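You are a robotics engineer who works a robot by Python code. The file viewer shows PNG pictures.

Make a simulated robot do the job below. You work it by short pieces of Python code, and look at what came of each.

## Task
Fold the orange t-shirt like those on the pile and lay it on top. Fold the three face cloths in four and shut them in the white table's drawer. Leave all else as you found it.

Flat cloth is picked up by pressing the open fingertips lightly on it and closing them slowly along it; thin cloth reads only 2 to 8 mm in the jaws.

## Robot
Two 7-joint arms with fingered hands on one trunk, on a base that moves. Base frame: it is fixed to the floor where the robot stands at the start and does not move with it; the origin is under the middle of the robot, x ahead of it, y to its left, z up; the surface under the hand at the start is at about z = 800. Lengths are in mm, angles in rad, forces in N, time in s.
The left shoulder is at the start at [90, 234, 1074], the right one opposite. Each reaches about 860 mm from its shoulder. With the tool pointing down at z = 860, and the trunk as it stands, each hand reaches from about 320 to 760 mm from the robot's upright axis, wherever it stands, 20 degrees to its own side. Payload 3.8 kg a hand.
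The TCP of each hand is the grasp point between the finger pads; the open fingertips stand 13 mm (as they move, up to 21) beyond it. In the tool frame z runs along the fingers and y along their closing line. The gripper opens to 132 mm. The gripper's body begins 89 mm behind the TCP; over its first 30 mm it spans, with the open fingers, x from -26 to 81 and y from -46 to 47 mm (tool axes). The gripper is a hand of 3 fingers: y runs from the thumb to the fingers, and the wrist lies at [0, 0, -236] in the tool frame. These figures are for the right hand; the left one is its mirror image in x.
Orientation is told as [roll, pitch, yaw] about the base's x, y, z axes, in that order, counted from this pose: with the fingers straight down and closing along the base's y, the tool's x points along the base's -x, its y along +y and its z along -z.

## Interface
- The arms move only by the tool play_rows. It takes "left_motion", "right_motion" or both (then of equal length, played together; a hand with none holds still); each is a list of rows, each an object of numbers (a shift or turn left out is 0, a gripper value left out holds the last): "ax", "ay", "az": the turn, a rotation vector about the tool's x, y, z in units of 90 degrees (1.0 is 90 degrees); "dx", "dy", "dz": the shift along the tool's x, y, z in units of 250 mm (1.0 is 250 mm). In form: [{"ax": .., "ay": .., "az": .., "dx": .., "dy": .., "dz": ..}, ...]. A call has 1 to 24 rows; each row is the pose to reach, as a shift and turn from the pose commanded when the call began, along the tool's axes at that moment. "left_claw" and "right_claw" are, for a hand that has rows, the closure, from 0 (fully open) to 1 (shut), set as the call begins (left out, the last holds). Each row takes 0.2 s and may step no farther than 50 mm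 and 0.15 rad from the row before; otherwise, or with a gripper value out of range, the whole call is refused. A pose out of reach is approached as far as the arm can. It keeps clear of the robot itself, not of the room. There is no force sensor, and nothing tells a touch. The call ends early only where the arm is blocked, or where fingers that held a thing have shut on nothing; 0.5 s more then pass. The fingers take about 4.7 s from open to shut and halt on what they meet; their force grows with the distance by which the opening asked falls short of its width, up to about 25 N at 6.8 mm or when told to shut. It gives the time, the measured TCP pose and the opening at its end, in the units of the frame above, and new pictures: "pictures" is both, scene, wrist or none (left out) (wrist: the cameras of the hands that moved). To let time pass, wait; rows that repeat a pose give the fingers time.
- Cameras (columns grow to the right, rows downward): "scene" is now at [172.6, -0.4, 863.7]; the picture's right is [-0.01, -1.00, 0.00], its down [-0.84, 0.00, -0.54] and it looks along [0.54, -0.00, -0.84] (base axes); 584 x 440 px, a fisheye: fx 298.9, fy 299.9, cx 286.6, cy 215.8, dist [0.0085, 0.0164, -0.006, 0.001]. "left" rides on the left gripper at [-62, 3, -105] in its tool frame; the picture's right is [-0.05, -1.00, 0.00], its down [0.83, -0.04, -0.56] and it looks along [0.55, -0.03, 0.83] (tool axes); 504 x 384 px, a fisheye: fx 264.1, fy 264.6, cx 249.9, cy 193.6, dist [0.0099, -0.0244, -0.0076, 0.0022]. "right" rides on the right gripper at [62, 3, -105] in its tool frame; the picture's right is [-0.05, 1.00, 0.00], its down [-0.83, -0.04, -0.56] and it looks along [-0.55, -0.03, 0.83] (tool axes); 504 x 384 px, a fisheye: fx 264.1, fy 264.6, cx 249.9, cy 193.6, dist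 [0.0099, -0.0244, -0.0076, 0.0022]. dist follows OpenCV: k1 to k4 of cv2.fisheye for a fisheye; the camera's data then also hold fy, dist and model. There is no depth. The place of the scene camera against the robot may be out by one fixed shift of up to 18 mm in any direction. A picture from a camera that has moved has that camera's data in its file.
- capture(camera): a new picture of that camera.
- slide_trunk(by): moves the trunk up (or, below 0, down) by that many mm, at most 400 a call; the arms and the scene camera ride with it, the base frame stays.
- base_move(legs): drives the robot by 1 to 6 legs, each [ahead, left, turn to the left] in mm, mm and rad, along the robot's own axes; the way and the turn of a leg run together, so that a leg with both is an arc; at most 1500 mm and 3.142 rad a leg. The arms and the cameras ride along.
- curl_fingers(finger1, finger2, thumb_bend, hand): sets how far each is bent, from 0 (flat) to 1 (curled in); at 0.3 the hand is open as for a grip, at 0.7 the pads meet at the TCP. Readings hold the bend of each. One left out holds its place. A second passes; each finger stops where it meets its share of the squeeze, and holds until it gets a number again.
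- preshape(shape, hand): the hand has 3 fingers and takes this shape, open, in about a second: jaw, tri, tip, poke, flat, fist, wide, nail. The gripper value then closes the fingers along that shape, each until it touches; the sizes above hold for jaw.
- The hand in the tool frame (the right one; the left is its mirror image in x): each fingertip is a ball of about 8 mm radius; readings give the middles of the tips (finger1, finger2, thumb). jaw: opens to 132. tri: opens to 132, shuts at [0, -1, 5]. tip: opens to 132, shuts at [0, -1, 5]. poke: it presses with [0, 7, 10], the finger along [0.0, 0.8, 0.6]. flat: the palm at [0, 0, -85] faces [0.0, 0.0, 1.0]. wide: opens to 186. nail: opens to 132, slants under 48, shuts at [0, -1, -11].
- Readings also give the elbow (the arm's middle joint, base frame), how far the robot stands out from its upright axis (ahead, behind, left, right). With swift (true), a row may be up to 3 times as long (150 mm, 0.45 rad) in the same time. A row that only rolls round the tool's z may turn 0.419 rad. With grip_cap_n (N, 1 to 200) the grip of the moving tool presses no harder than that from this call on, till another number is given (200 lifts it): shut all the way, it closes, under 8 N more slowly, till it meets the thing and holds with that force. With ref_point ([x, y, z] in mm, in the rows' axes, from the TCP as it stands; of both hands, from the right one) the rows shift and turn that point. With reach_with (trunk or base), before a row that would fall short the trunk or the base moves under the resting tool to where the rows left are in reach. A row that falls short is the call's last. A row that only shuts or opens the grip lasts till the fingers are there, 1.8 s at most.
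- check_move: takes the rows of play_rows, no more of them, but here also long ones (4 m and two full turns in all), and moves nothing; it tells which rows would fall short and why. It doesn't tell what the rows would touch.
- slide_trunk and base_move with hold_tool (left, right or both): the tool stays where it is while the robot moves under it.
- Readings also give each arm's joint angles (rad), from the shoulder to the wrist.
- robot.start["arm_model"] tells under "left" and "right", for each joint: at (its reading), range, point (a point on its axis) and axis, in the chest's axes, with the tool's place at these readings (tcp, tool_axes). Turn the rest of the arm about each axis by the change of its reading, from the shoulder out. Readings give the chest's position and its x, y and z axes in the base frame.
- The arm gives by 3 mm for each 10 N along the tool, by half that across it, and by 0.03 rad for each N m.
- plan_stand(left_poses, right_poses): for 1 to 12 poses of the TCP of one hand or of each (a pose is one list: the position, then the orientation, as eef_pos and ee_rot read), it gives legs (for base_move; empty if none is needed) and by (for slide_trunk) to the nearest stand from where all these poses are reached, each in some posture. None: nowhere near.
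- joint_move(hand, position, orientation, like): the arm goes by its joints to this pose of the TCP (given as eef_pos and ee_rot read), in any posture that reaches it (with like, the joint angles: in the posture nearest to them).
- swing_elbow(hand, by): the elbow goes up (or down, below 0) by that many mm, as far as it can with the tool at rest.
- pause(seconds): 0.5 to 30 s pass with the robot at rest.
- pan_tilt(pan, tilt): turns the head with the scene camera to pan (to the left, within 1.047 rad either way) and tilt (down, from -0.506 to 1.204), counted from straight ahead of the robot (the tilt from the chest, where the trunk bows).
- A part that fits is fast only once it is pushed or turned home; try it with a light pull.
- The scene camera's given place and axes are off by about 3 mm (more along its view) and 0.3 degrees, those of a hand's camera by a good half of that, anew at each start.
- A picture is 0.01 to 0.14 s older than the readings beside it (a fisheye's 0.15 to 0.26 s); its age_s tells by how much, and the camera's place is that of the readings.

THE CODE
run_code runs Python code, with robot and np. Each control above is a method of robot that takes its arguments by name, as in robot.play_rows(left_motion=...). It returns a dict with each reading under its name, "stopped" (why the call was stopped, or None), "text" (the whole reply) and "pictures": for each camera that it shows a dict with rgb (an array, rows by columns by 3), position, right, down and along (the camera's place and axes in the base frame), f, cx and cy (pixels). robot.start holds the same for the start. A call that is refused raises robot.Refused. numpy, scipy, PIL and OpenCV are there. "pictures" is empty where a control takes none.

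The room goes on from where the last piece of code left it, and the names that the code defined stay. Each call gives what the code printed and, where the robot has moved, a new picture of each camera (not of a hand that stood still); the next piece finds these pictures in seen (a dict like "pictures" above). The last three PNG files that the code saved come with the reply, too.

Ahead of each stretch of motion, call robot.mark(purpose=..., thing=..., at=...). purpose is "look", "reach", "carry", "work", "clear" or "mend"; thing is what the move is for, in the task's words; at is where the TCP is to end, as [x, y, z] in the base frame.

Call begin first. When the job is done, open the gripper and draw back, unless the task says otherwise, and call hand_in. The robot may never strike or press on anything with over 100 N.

Request:
begin()

```text
The code runs in /workdir/runs/start0.
time: 0.0
left_eef_pos: [520.2, 186.1, 961.8]
left_ee_rot: [0.003, 0.0, 0.007]
left_opening: 131.9
left_shape: jaw
left_bend: [0.3, 0.3, 0.3]
left_fingertips: [[-12.0, 73.8, 4.8], [11.6, 74.1, 5.1], [-0.3, -74.8, 4.4]]
left_joint angles: [2.122, 1.199, -1.281, 1.717, -1.312, 1.695, -0.545]
left_elbow: [342.0, 421.1, 1155.2]
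right_eef_pos: [390.7, -201.5, 964.3]
right_ee_rot: [0.007, -0.003, -0.003]
right_opening: 131.9
right_shape: jaw
right_bend: [0.3, 0.3, 0.3]
right_fingertips: [[11.9, 74.5, 5.5], [-11.9, 73.1, 4.7], [0.2, -75.0, 3.6]]
right_joint angles: [1.991, 1.431, -1.035, 2.227, 1.948, -1.705, -0.257]
right_elbow: [288.1, -479.0, 1148.1]
trunk travel left (down, up): [-366.0, 115.0]
robot x, y, heading: [2.8, -2.8, 0.001]
stands out: [610.0, 280.0, 490.0, 540.0]
chest position: [43.2, -0.1, 1065.4]
chest axes: [[0.886, 0.0, -0.4637], [0.0, 1.0, 0.0], [0.4637, 0.0, 0.886]]
head pan, tilt: [-0.005, 1.005]
at 0 s; pictures: scene, right, left
```

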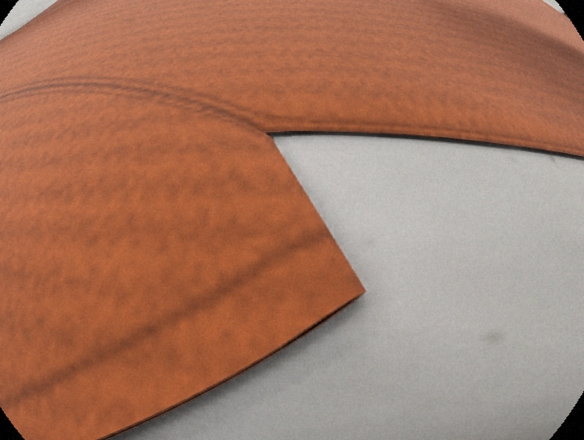

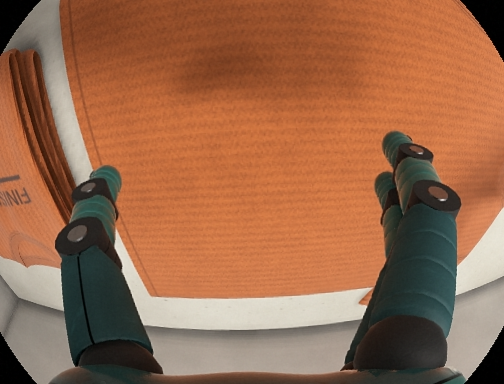

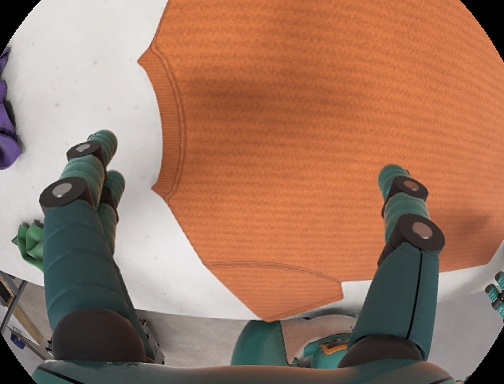

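```python
import json
s=robot.start
for k,v in s.items():
    if k=='pictures':
        for c,p in v.items():
            print(c,{kk:(vv if kk!='rgb' else vv.shape) for kk,vv in p.items()})
    else: print(k,v)
print([m for m in dir(robot) if not m.startswith('_')])
```

```text
stopped None
text time: 0.0
left_eef_pos: [520.2, 186.1, 961.8]
left_ee_rot: [0.003, 0.0, 0.007]
left_opening: 131.9
left_shape: jaw
left_bend: [0.3, 0.3, 0.3]
left_fingertips: [[-12.0, 73.8, 4.8], [11.6, 74.1, 5.1], [-0.3, -74.8, 4.4]]
left_joint angles: [2.122, 1.199, -1.281, 1.717, -1.312, 1.695, -0.545]
left_elbow: [342.0, 421.1, 1155.2]
right_eef_pos: [390.7, -201.5, 964.3]
right_ee_rot: [0.007, -0.003, -0.003]
right_opening: 131.9
right_shape: jaw
right_bend: [0.3, 0.3, 0.3]
right_fingertips: [[11.9, 74.5, 5.5], [-11.9, 73.1, 4.7], [0.2, -75.0, 3.6]]
right_joint angles: [1.991, 1.431, -1.035, 2.227, 1.948, -1.705, -0.257]
right_elbow: [288.1, -479.0, 1148.1]
trunk travel left (down, up): [-366.0, 115.0]
robot x, y, heading: [2.8, -2.8, 0.001]
stands out: [610.0, 280.0, 490.0, 540.0]
chest position: [43.2, -0.1, 1065.4]
chest axes: [[0.886, 0.0, -0.4637], [0.0, 1.0, 0.0], [0.4637, 0.0, 0.886]]
head pan, tilt: [-0.005, 1.005]
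time 0.0
left_eef_pos [520.2, 186.1, 961.8]
left_ee_rot [0.003, 0.0, 0.007]
left_opening 131.9
left_shape jaw
left_bend [0.3, 0.3, 0.3]
left_fingertips [[-12.0, 73.8, 4.8], [11.6, 74.1, 5.1], [-0.3, -74.8, 4.4]]
left_joint angles [2.122, 1.199, -1.281, 1.717, -1.312, 1.695, -0.545]
left_elbow [342.0, 421.1, 1155.2]
right_eef_pos [390.7, -201.5, 964.3]
right_ee_rot [0.007, -0.003, -0.003]
right_opening 131.9
right_shape jaw
right_bend [0.3, 0.3, 0.3]
right_fingertips [[11.9, 74.5, 5.5], [-11.9, 73.1, 4.7], [0.2, -75.0, 3.6]]
right_joint angles [1.991, 1.431, -1.035, 2.227, 1.948, -1.705, -0.257]
right_elbow [288.1, -479.0, 1148.1]
trunk travel left (down, up) [-366.0, 115.0]
robot x, y, heading [2.8, -2.8, 0.001]
stands out [610.0, 280.0, 490.0, 540.0]
chest position [43.2, -0.1, 1065.4]
chest axes [[0.886, 0.0, -0.4637], [0.0, 1.0, 0.0], [0.4637, 0.0, 0.886]]
head pan, tilt [-0.005, 1.005]
scene {'position': array([ 1.726e+02, -4.000e-01,  8.637e+02]), 'right': array([-0.0052, -1.    ,  0.    ]), 'down': array([-0.8442,  0.0044, -0.5361]), 'along': array([ 0.536 , -0.0028, -0.8442]), 'f': 298.9, 'cx': 286.6, 'cy': 215.8, 'fy': 299.9, 'dist': array([ 0.0085,  0.0164, -0.006 ,  0.001 ]), 'model': 'fisheye', 'age_s': 0.171, 'rgb': (440, 584, 3)}
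right {'position': array([ 329.8, -198.9, 1069.5]), 'right': array([0.0564, 0.9984, 0.0076]), 'down': array([ 0.8282, -0.051 ,  0.5581]), 'along': array([ 0.5576, -0.0252, -0.8297]), 'f': 264.1, 'cx': 249.9, 'cy': 193.6, 'fy': 264.6, 'dist': array([ 0.0099, -0.0244, -0.0076,  0.0022]), 'model': 'fisheye', 'age_s': 0.158, 'rgb': (384, 504, 3)}
left {'position': array([ 581.9,  189.4, 1066.8]), 'right': array([ 0.0573, -0.9984, -0.0038]), 'down': array([-0.8301, -0.0498,  0.5554]), 'along': array([-0.5547, -0.0287, -0.8316]), 'f': 264.1, 'cx': 249.9, 'cy': 193.6, 'fy': 264.6, 'dist': array([ 0.0099, -0.0244, -0.0076,  0.0022]), 'model': 'fisheye', 'age_s': 0.225, 'rgb': (384, 504, 3)}
arm_model {'left': {'at': [2.12232, 1.19817, -1.2802, 1.71793, -1.31196, 1.69454, -0.54454], 'range': [[-1.15192, 2.96706], [-0.40143, 2.56563], [-2.56563, 2.56563], [0.03491, 2.51327], [-2.86234, 2.86234], [-2.00713, 2.00713], [-3.00197, 3.00197]], 'point': [[20.0, 173.9, 0.0], [37.4, 233.7, 29.7], [88.7, 296.7, 82.2], [222.9, 421.1, 217.5], [279.1, 356.3, 268.4], [361.1, 185.2, 338.7], [386.6, 185.4, 290.0]], 'axis': [[0.0, -0.9553, -0.2955], [-0.5239, -0.2517, 0.8137], [-0.5307, -0.6508, -0.543], [0.6929, 0.0359, -0.7202], [-0.4052, 0.8456, -0.3476], [0.754, 0.5241, 0.3961], [-0.4631, -0.0036, 0.8863]], 'slides': [False, False, False, False, False, False, False], 'tcp': [470.6, 186.1, 129.3], 'tool_axes': [[-0.8863, -0.0071, -0.4631], [-0.0079, 1.0, -0.0001], [0.4631, 0.0036, -0.8863]]}, 'right': {'at': [1.99177, 1.431, -1.03428, 2.22704, 1.94831, -1.70501, -0.25726], 'range': [[-1.15192, 2.96706], [-0.40143, 2.56563], [-2.56563, 2.56563], [0.03491, 2.51327], [-2.86234, 2.86234], [-2.00713, 2.00713], [-3.00197, 3.00197]], 'point': [[20.0, -173.9, 0.0], [38.6, -234.4, 27.4], [76.2, -313.1,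 69.4], [178.7, -479.3, 186.2], [212.1, -396.8, 231.1], [244.4, -203.2, 280.4], [270.1, -202.8, 231.8]], 'axis': [[0.0, -0.9553, 0.2955], [0.4087, -0.2697, -0.8719], [0.3886, -0.813, 0.4336], [-0.7734, -0.032, 0.6331], [0.1597, 0.9567, 0.2434], [0.8553, -0.2572, 0.4497], [0.467, 0.0071, -0.8842]], 'slides': [False, False, False, False, False, False, False], 'tcp': [354.8, -201.5, 71.4], 'tool_axes': [[-0.8842, 0.0029, -0.467], [-0.0008, 1.0, 0.0076], [0.467, 0.0071, -0.8842]]}}
['Refused', 'start']
at 0 s; pictures: none, as the robot has not moved
```

```python
import cv2
from PIL import Image, ImageDraw
from scipy.spatial.transform import Rotation as Rot
np.set_printoptions(precision=3,suppress=True,linewidth=150)
def proj(p,P):
    P=np.asarray(P,float); d=P-p['position']
    x=d@p['right']; y=d@p['down']; z=d@p['along']
    r=np.hypot(x,y)+1e-9; th=np.arctan2(r,z); k=p['dist']
    td=th*(1+k[0]*th**2+k[1]*th**4+k[2]*th**6+k[3]*th**8)
    return np.stack([p['cx']+p['f']*td*x/r, p['cy']+p['fy']*td*y/r],-1), th
def ray(p,u,v):
    a=(u-p['cx'])/p['f']; b=(v-p['cy'])/p['fy']; td=np.hypot(a,b)+1e-12; k=p['dist']; th=td
    for _ in range(20):
        f=th*(1+k[0]*th**2+k[1]*th**4+k[2]*th**6+k[3]*th**8)-td
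        df=1+3*k[0]*th**2+5*k[1]*th**4+7*k[2]*th**6+9*k[3]*th**8
        th-=f/df
    d=np.sin(th)*(a/td*p['right']+b/td*p['down'])+np.cos(th)*p['along']
    return d/np.linalg.norm(d)
def onz(p,u,v,z=800):
    d=ray(p,u,v); t=(z-p['position'][2])/d[2]; return p['position']+t*d
def tri(obs):
    A=np.zeros((3,3)); b=np.zeros(3)
    for p,u,v in obs:
        d=ray(p,u,v); M=np.eye(3)-np.outer(d,d); A+=M; b+=M@p['position']
    X=np.linalg.solve(A,b)
    return X,[float(np.linalg.norm(np.cross(X-p['position'],ray(p,u,v)))) for p,u,v in obs]
def top(p,xr=(100,1000),yr=(-700,700),z=800,s=1.0,grid=100):
    xs=np.arange(xr[1],xr[0],-1/s); ys=np.arange(yr[1],yr[0],-1/s)
    X,Y=np.meshgrid(xs,ys,indexing='ij')
    uv,th=proj(p,np.stack([X,Y,np.full_like(X,z)],-1))
    im=cv2.remap(p['rgb'],uv[...,0].astype('f4'),uv[...,1].astype('f4'),cv2.INTER_CUBIC)
    im[th>1.15]=0
    im=np.ascontiguousarray(im)
    if grid:
        ov=im.copy()
        for x in range(int(np.ceil(xr[0]/grid))*grid,int(xr[1]),grid):
            r=int(round((xr[1]-x)*s)); cv2.line(ov,(0,r),(im.shape[1],r),(0,120,255),1); cv2.putText(im,str(x),(2,r-2),0,0.4,(0,0,255),1);cv2.putText(ov,str(x),(2,r-2),0,0.4,(0,0,255),1)
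        for y in range(int(np.ceil(yr[0]/grid))*grid,int(yr[1]),grid):
            c=int(round((yr[1]-y)*s)); cv2.line(ov,(c,0),(c,im.shape[0]),(0,120,255),1); cv2.putText(im,str(y),(c+2,12),0,0.4,(0,0,255),1);cv2.putText(ov,str(y),(c+2,12),0,0.4,(0,0,255),1)
        im=cv2.addWeighted(im,0.6,ov,0.4,0)
    return im
def save(im,name,s=1):
    if s!=1: im=cv2.resize(im,None,fx=s,fy=s,interpolation=cv2.INTER_CUBIC)
    Image.fromarray(im).save(name)
P0=robot.start['pictures']
save(top(P0['left'],xr=(0,900),yr=(-500,800)),'a.png')
save(top(P0['right'],xr=(0,1000),yr=(-800,500)),'b.png')
save(np.hstack([P0['left']['rgb'],P0['right']['rgb']]),'c.png',1.8)
```

```text
at 0 s; pictures: a.png, b.png, c.png
```

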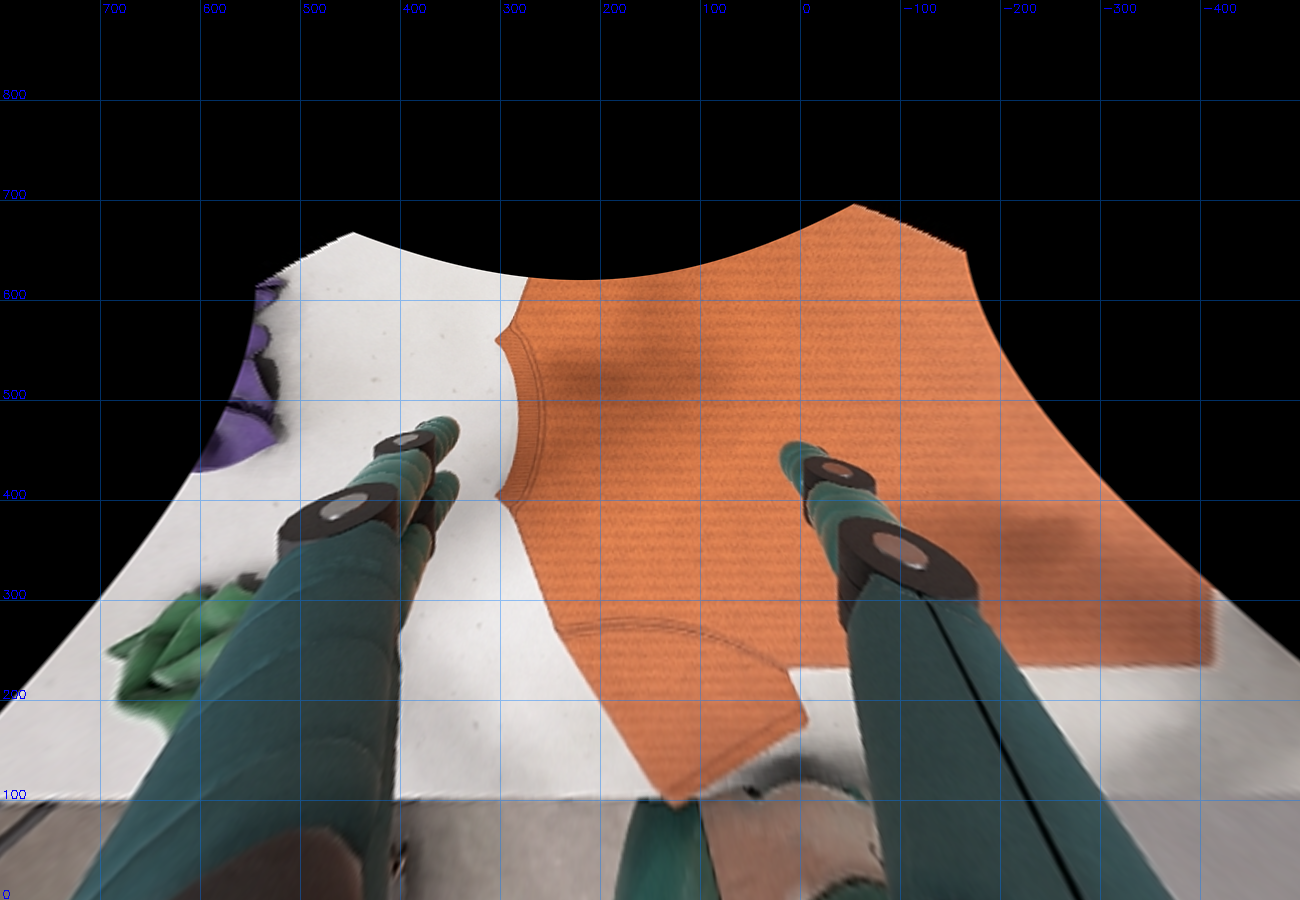

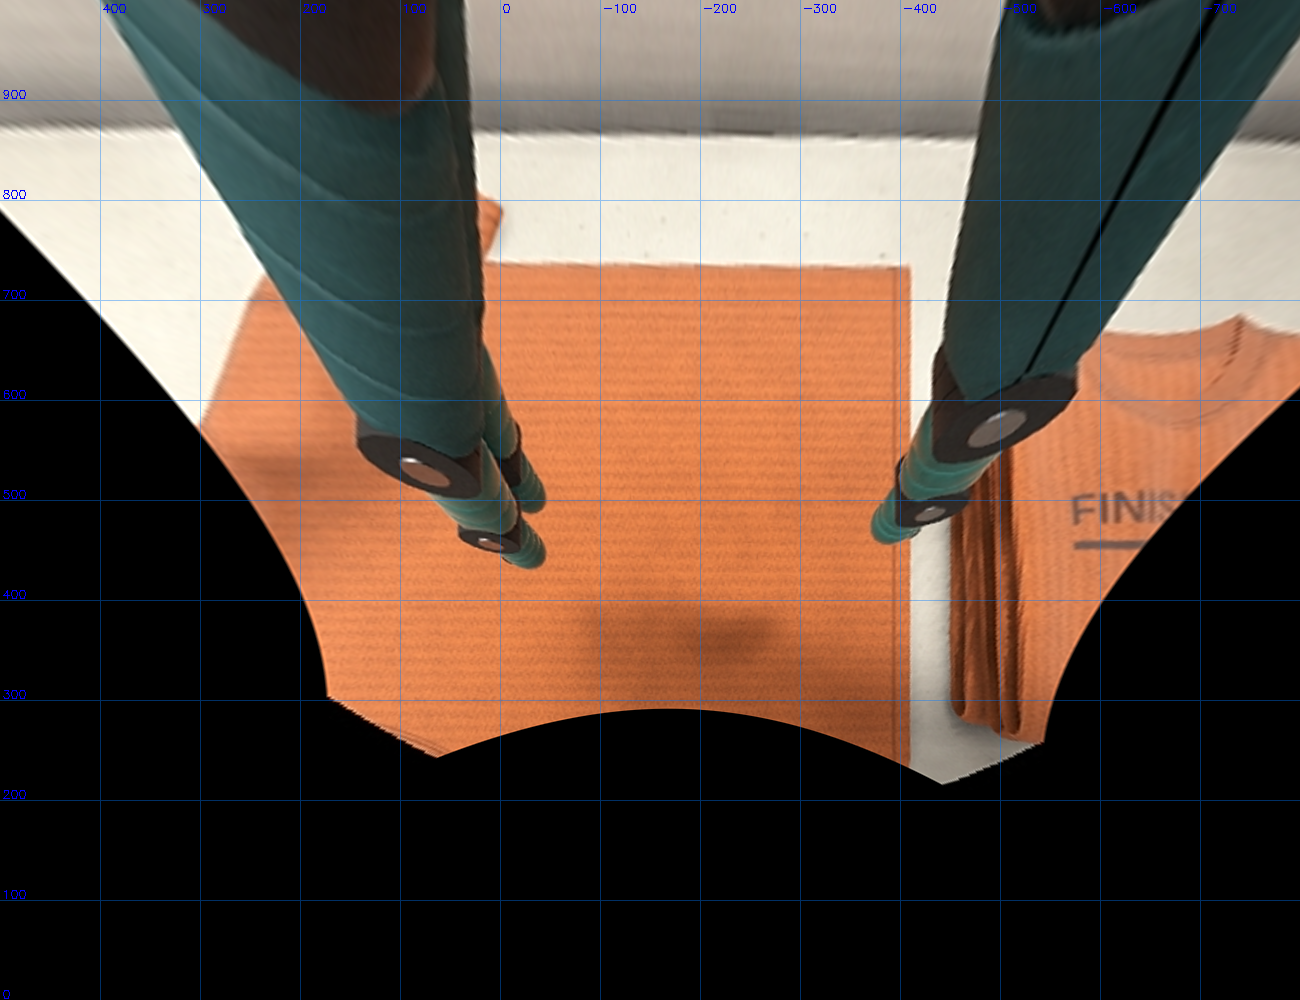

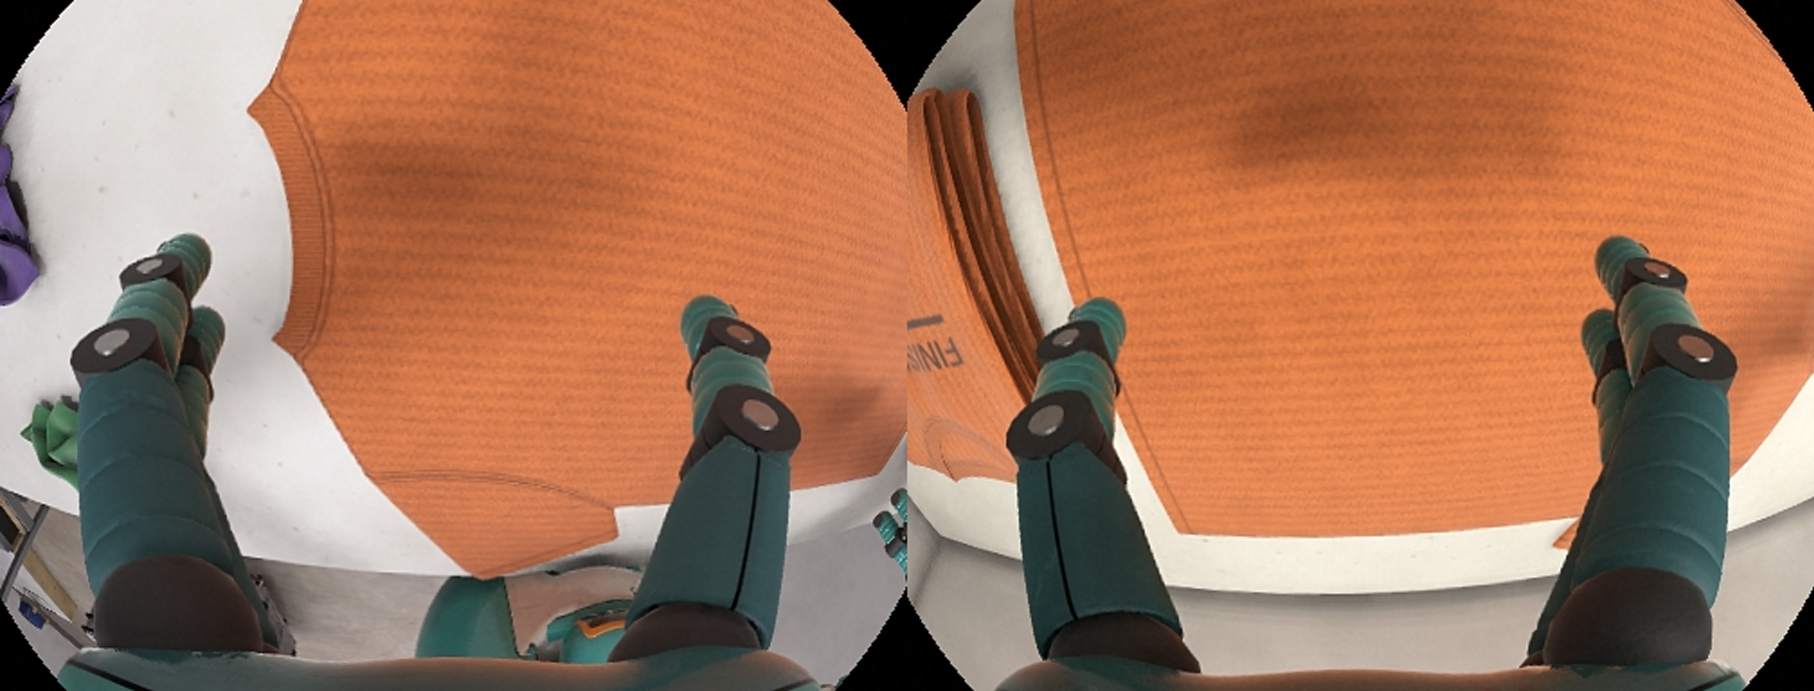

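```python
def show(r):
    keys=['stopped','time','left_eef_pos','left_ee_rot','left_opening','right_eef_pos','right_ee_rot','right_opening','robot x, y, heading','chest position','trunk travel left (down, up)']
    print(' | '.join(f"{k}:{r.get(k)}" for k in keys))
robot.mark(purpose='look',thing='the table, the pile and the face cloths',at=[520,186,1075])
r=robot.slide_trunk(by=115); print(r['text'])
r=robot.pan_tilt(pan=0.85,tilt=0.55); show(r)
S1=r['pictures']['scene']; print({k:v for k,v in S1.items() if k!='rgb'})
save(S1['rgb'],'a.png',2)
```

```text
time: 2.0
left_eef_pos: [521.4, 186.1, 1073.6]
left_ee_rot: [0.004, 0.003, 0.007]
left_opening: 131.9
left_shape: jaw
left_bend: [0.3, 0.3, 0.3]
left_fingertips: [[-12.0, 73.8, 4.8], [11.6, 74.1, 5.1], [-0.3, -74.8, 4.4]]
left_joint angles: [1.651, 0.925, -1.114, 1.41, -1.468, 1.778, -0.707]
left_elbow: [308.1, 385.9, 1247.0]
right_eef_pos: [391.8, -201.7, 1076.6]
right_ee_rot: [0.011, -0.002, -0.003]
right_opening: 131.9
right_shape: jaw
right_bend: [0.3, 0.3, 0.3]
right_fingertips: [[11.9, 74.5, 5.5], [-11.9, 73.1, 4.7], [0.2, -75.0, 3.6]]
right_joint angles: [1.436, 1.147, -0.831, 1.998, 1.772, -1.852, -0.367]
right_elbow: [260.1, -457.8, 1222.1]
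trunk travel left (down, up): [-481.0, 0.0]
robot x, y, heading: [2.9, -2.8, 0.001]
stands out: [610.0, 280.0, 460.0, 530.0]
chest position: [-16.4, 0.1, 1182.9]
chest axes: [[0.9922, 0.0, -0.1247], [0.0, 1.0, 0.0], [0.1247, 0.0, 0.9922]]
head pan, tilt: [-0.005, 1.005]
stopped:None | time:3.6 | left_eef_pos:[520.0, 186.2, 1076.1] | left_ee_rot:[0.005, 0.002, 0.007] | left_opening:131.9 | right_eef_pos:[390.7, -201.5, 1078.8] | right_ee_rot:[0.009, -0.006, -0.004] | right_opening:131.9 | robot x, y, heading:[2.8, -2.8, 0.001] | chest position:[-17.6, -0.0, 1183.1] | trunk travel left (down, up):[-481.0, 0.0]
{'position': array([ 181.6,   75.4, 1056. ]), 'right': array([ 0.717, -0.697,  0.   ]), 'down': array([-0.365, -0.375, -0.852]), 'along': array([ 0.594,  0.611, -0.524]), 'f': 298.9, 'cx': 286.6, 'cy': 215.8, 'fy': 299.9, 'dist': array([ 0.009,  0.016, -0.006,  0.001]), 'model': 'fisheye', 'age_s': 0.157}
at 4 s; pictures: scene, right, left, a.png
```

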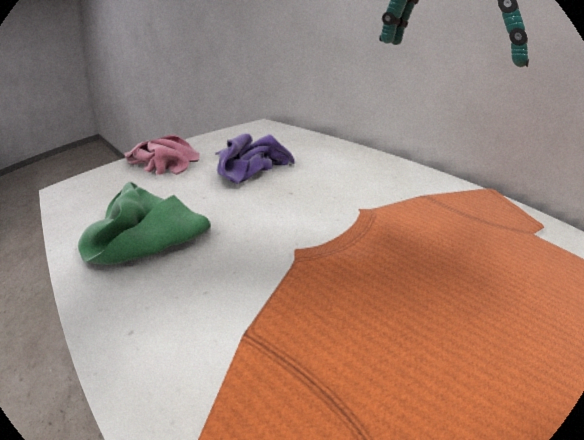

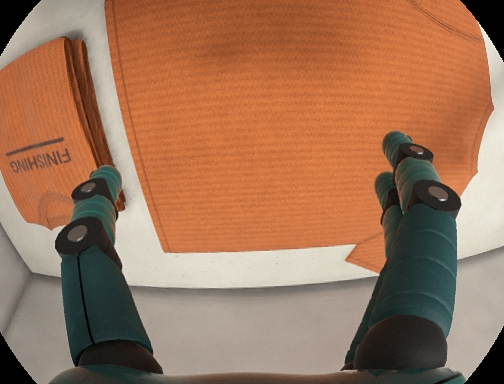

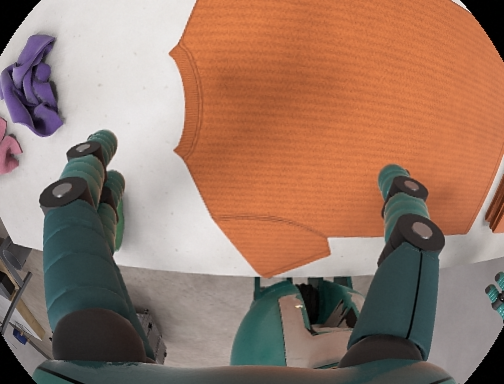

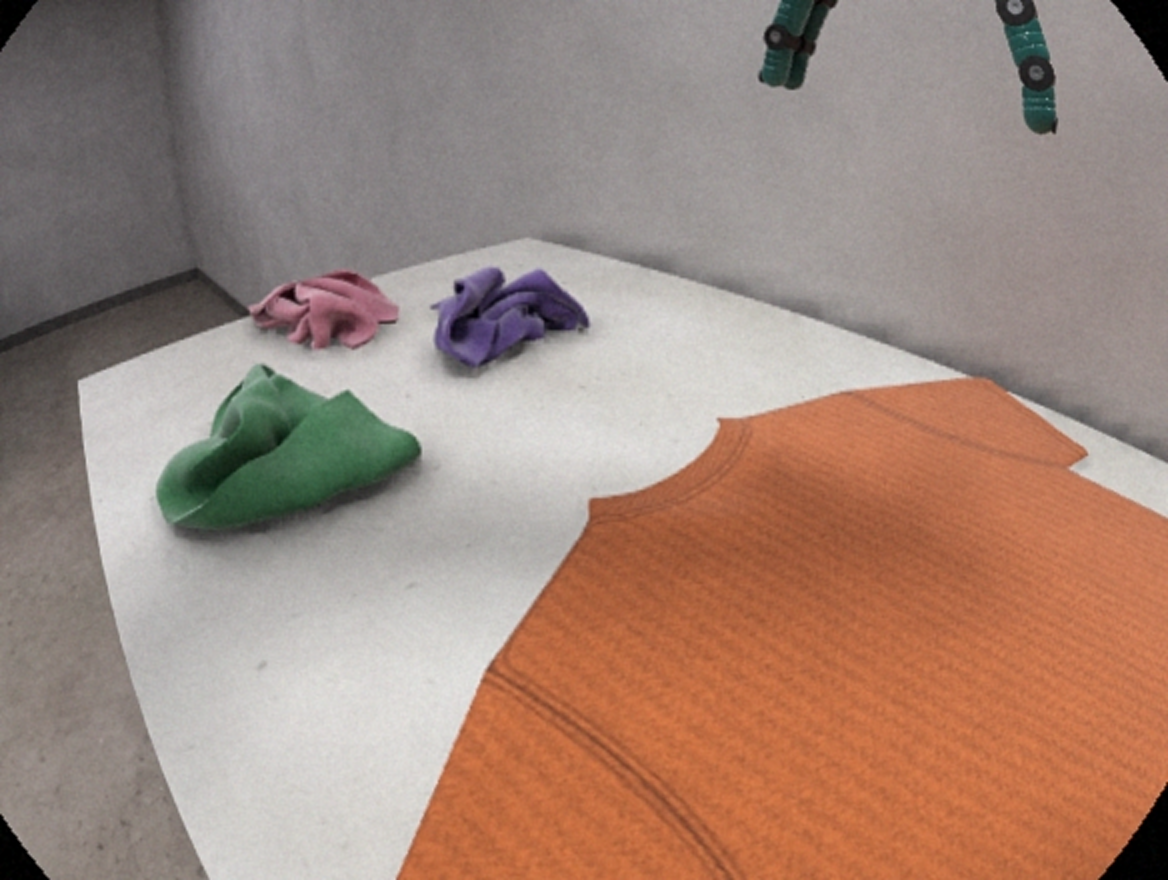

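```python
A1=dict(seen)
robot.mark(purpose='look',thing='the pile',at=[391,-201,1079])
r=robot.pan_tilt(pan=-0.85,tilt=0.6); show(r)
S2=r['pictures']['scene']
save(S2['rgb'],'a.png',2)
save(top(A1['left'],xr=(0,1000),yr=(-600,1000),s=0.9),'b.png')
save(top(A1['right'],xr=(0,1000),yr=(-1100,500),s=0.9),'c.png')
```

```text
stopped:None | time:5.7 | left_eef_pos:[519.9, 186.2, 1076.6] | left_ee_rot:[0.005, 0.0, 0.007] | left_opening:131.9 | right_eef_pos:[390.6, -201.5, 1079.2] | right_ee_rot:[0.009, -0.006, -0.004] | right_opening:131.9 | robot x, y, heading:[2.8, -2.8, 0.001] | chest position:[-17.6, -0.0, 1183.1] | trunk travel left (down, up):[-481.0, 0.0]
at 6 s; pictures: scene, a.png, b.png, c.png
```

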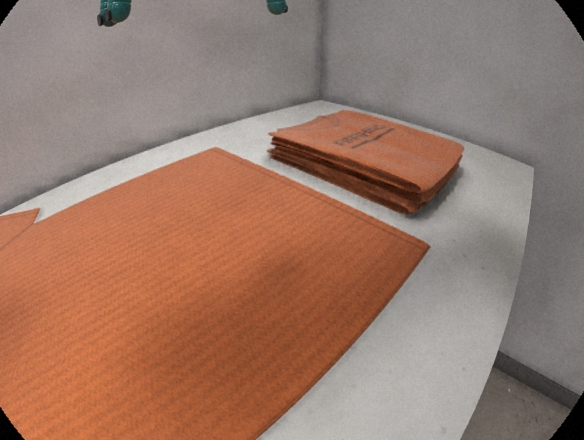

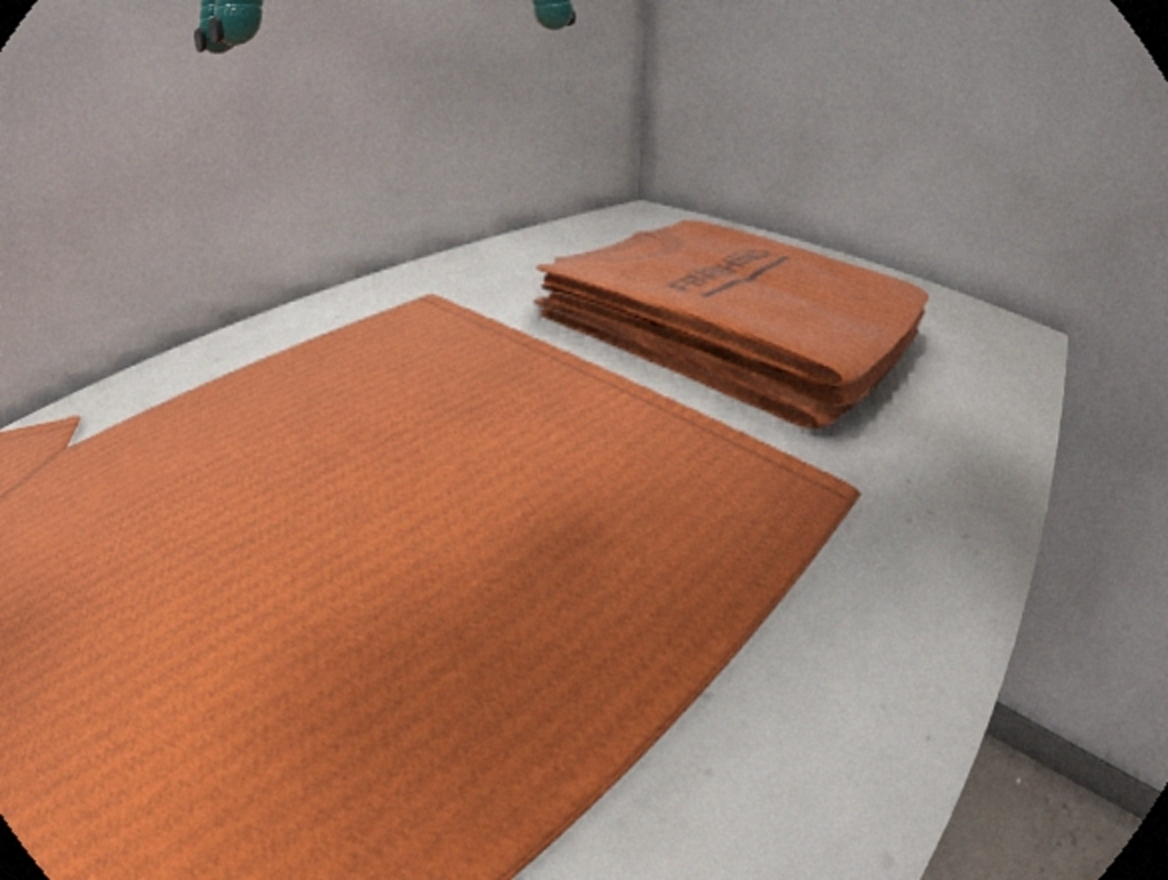

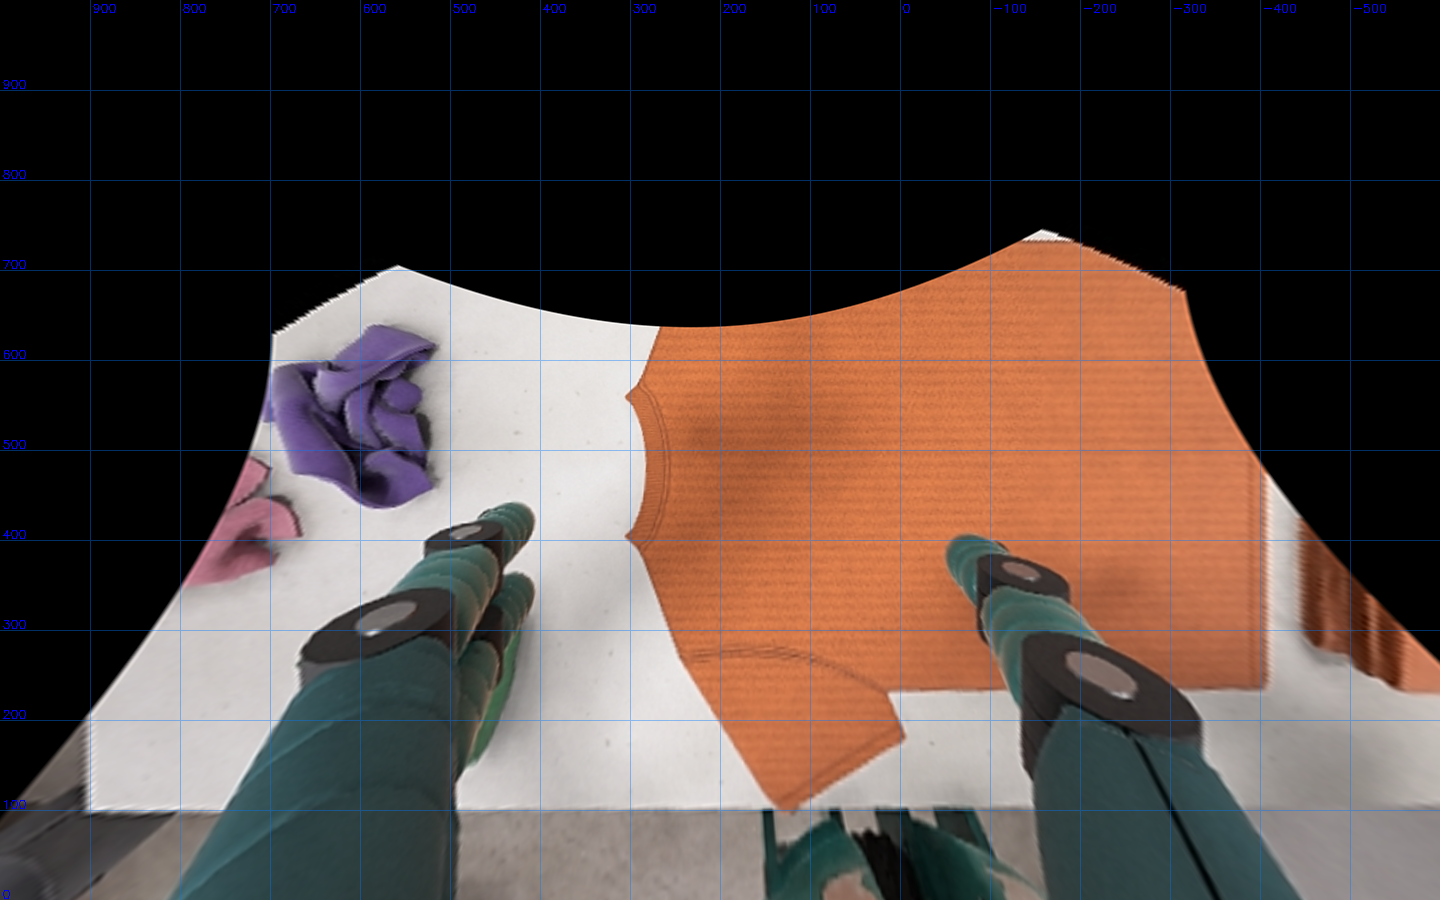

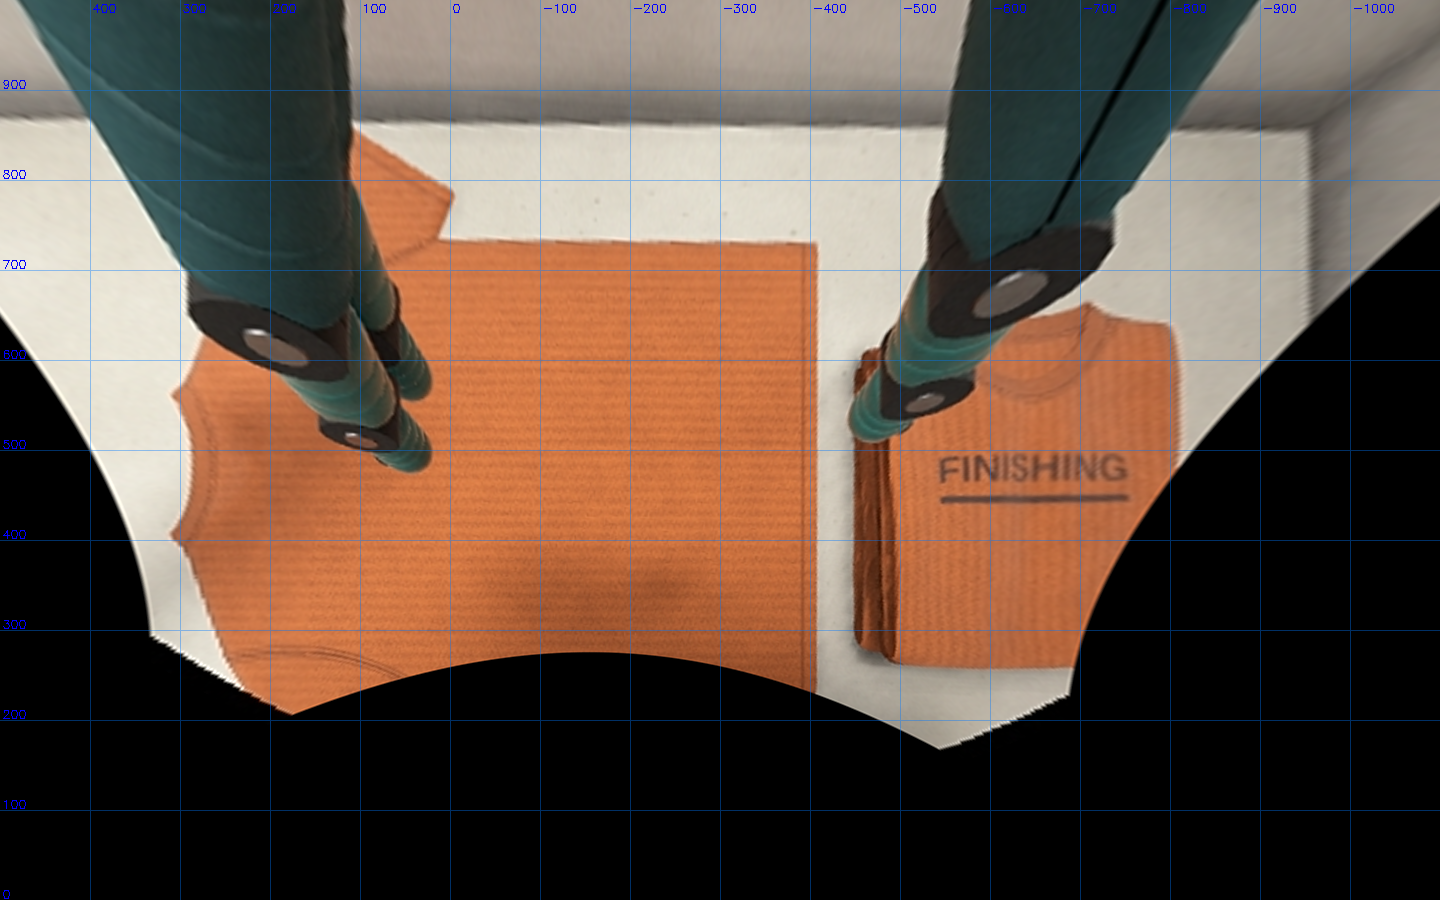

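```python
def cap(c,n=1):
    ps=[robot.capture(camera=c)['pictures'][c] for _ in range(n)]
    p=dict(ps[-1]); p['rgb']=np.mean([q['rgb'].astype(float) for q in ps],0).round().astype('u1'); return p
S2=cap('scene',6); R1=cap('right',6); L1=cap('left',6)
def crop(p,u0,v0,u1,v1,s=4,g=20,gam=1.0):
    im=p['rgb'][v0:v1,u0:u1]
    if gam!=1: im=(255*(im/255.)**gam).astype('u1')
    im=cv2.resize(im,None,fx=s,fy=s,interpolation=cv2.INTER_CUBIC)
    if g:
        for u in range(int(np.ceil(u0/g))*g,u1,g):
            c=int((u-u0+0.5)*s); cv2.line(im,(c,0),(c,8),(0,0,255),1); cv2.putText(im,str(u),(c+2,18),0,0.4,(0,0,255),1)
        for v in range(int(np.ceil(v0/g))*g,v1,g):
            c=int((v-v0+0.5)*s); cv2.line(im,(0,c),(8,c),(0,0,255),1); cv2.putText(im,str(v),(10,c+4),0,0.4,(0,0,255),1)
    return im
save(crop(S2,250,90,480,230,6,gam=0.7),'a.png')
save(crop(R1,0,20,150,250,5,gam=0.7),'b.png')
save(crop(L1,0,220,504,384,3,gam=0.7),'c.png')
```

```text
at 6 s; pictures: a.png, b.png, c.png
```

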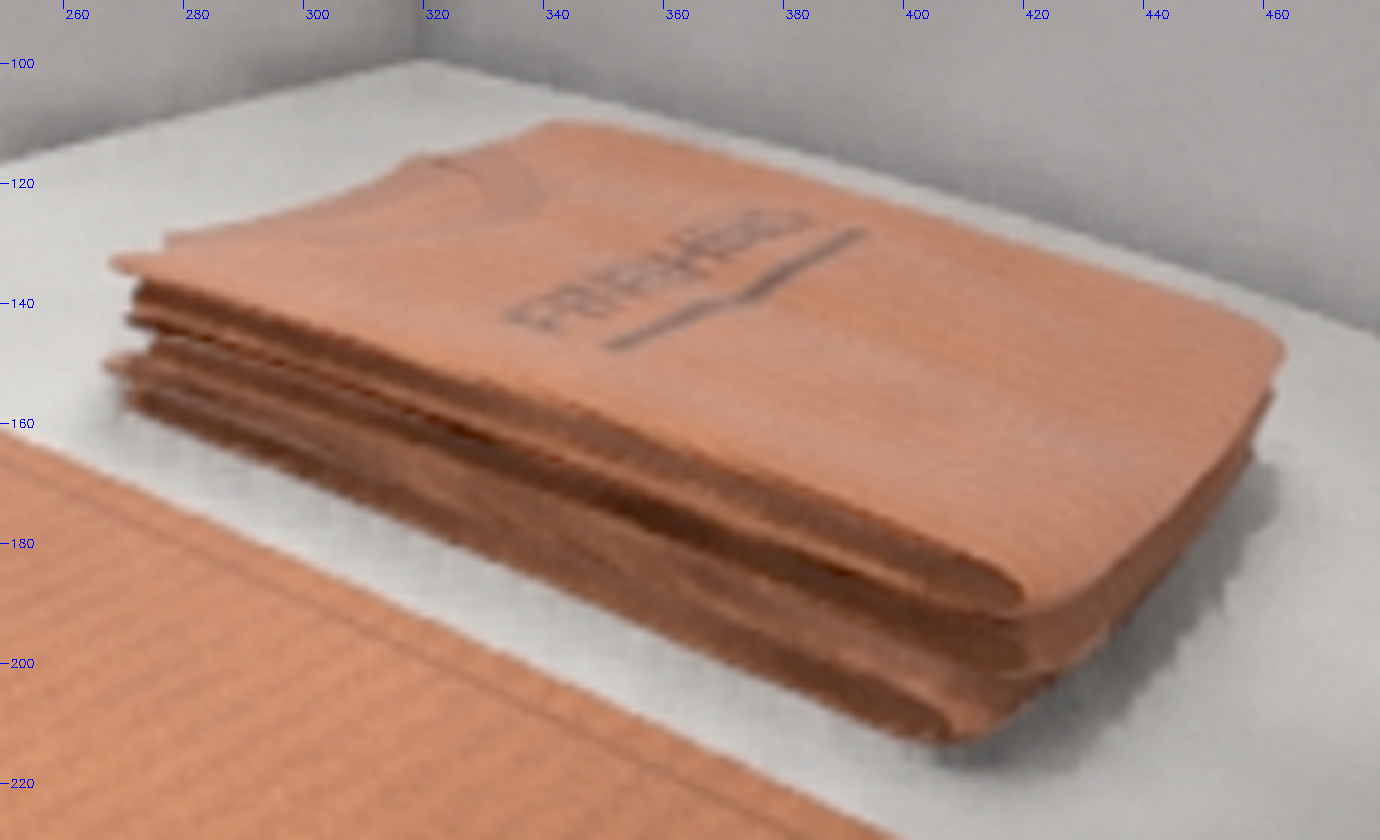

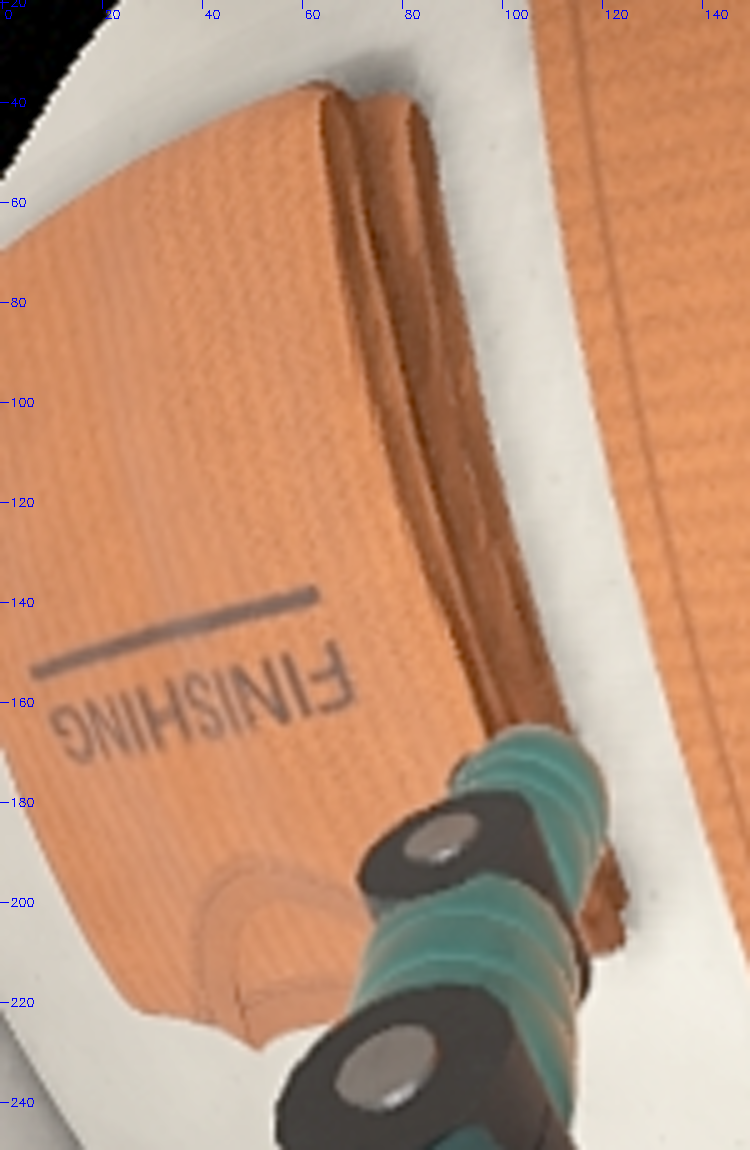

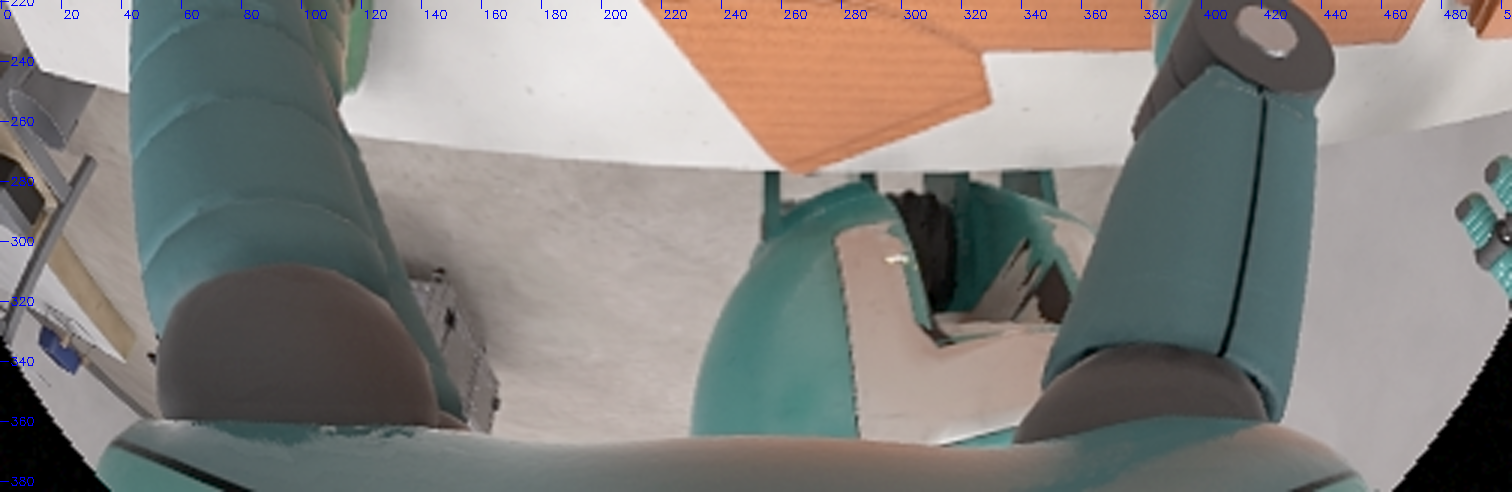

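```python
for n,o in dict(ul=[(S2,351,147.5),(R1,63,138)],ur=[(S2,393.5,128),(R1,6,154)],col=[(S2,319,115),(R1,51,229.5)],fr=[(S2,342,109.5),(R1,26,221.5)],nl=[(S2,421,188),(R1,63,38)],hemfar=[(S2,215,147.5),(R1,163,252)],hemnear=[(S2,430,246),(L1,467,234)],
  colL=[(S1,295,249.5),(L1,173.5,151.5)],colF=[(S1,359.5,209),(L1,169,53.5)]).items(): print(n,*tri(o))
save(top(S2,xr=(150,750),yr=(-850,-350),z=845,s=1.6,grid=50),'a.png')
save(top(R1,xr=(150,750),yr=(-850,-350),z=845,s=1.6,grid=50),'b.png')
save(top(S1,xr=(50,950),yr=(-100,950),z=802,s=1.1,grid=100),'c.png')
```

```text
ul [ 422.72  -475.995  875.363] [1.4919620707628072, 1.4919620707627372]
ur [ 423.496 -638.81   877.59 ] [0.882301245200813, 0.8823012452007762]
col [ 605.959 -618.885  866.95 ] [0.41928146600015115, 0.41928146600010413]
fr [ 577.337 -674.804  877.971] [2.538263075017794, 2.538263075017889]
nl [ 280.494 -437.773  871.418] [1.887574047715152, 1.8875740477153322]
hemfar [ 710.635 -396.638  819.837] [1.7861728374669295, 1.7861728374669368]
hemnear [ 238.977 -403.572  809.38 ] [3.9919665732734013, 3.9919665732732894]
colL [409.188 298.204 810.109] [4.265458665868672, 4.265458665868632]
colF [561.224 297.057 811.41 ] [4.548150174610336, 4.548150174610388]
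at 6 s; pictures: a.png, b.png, c.png
```

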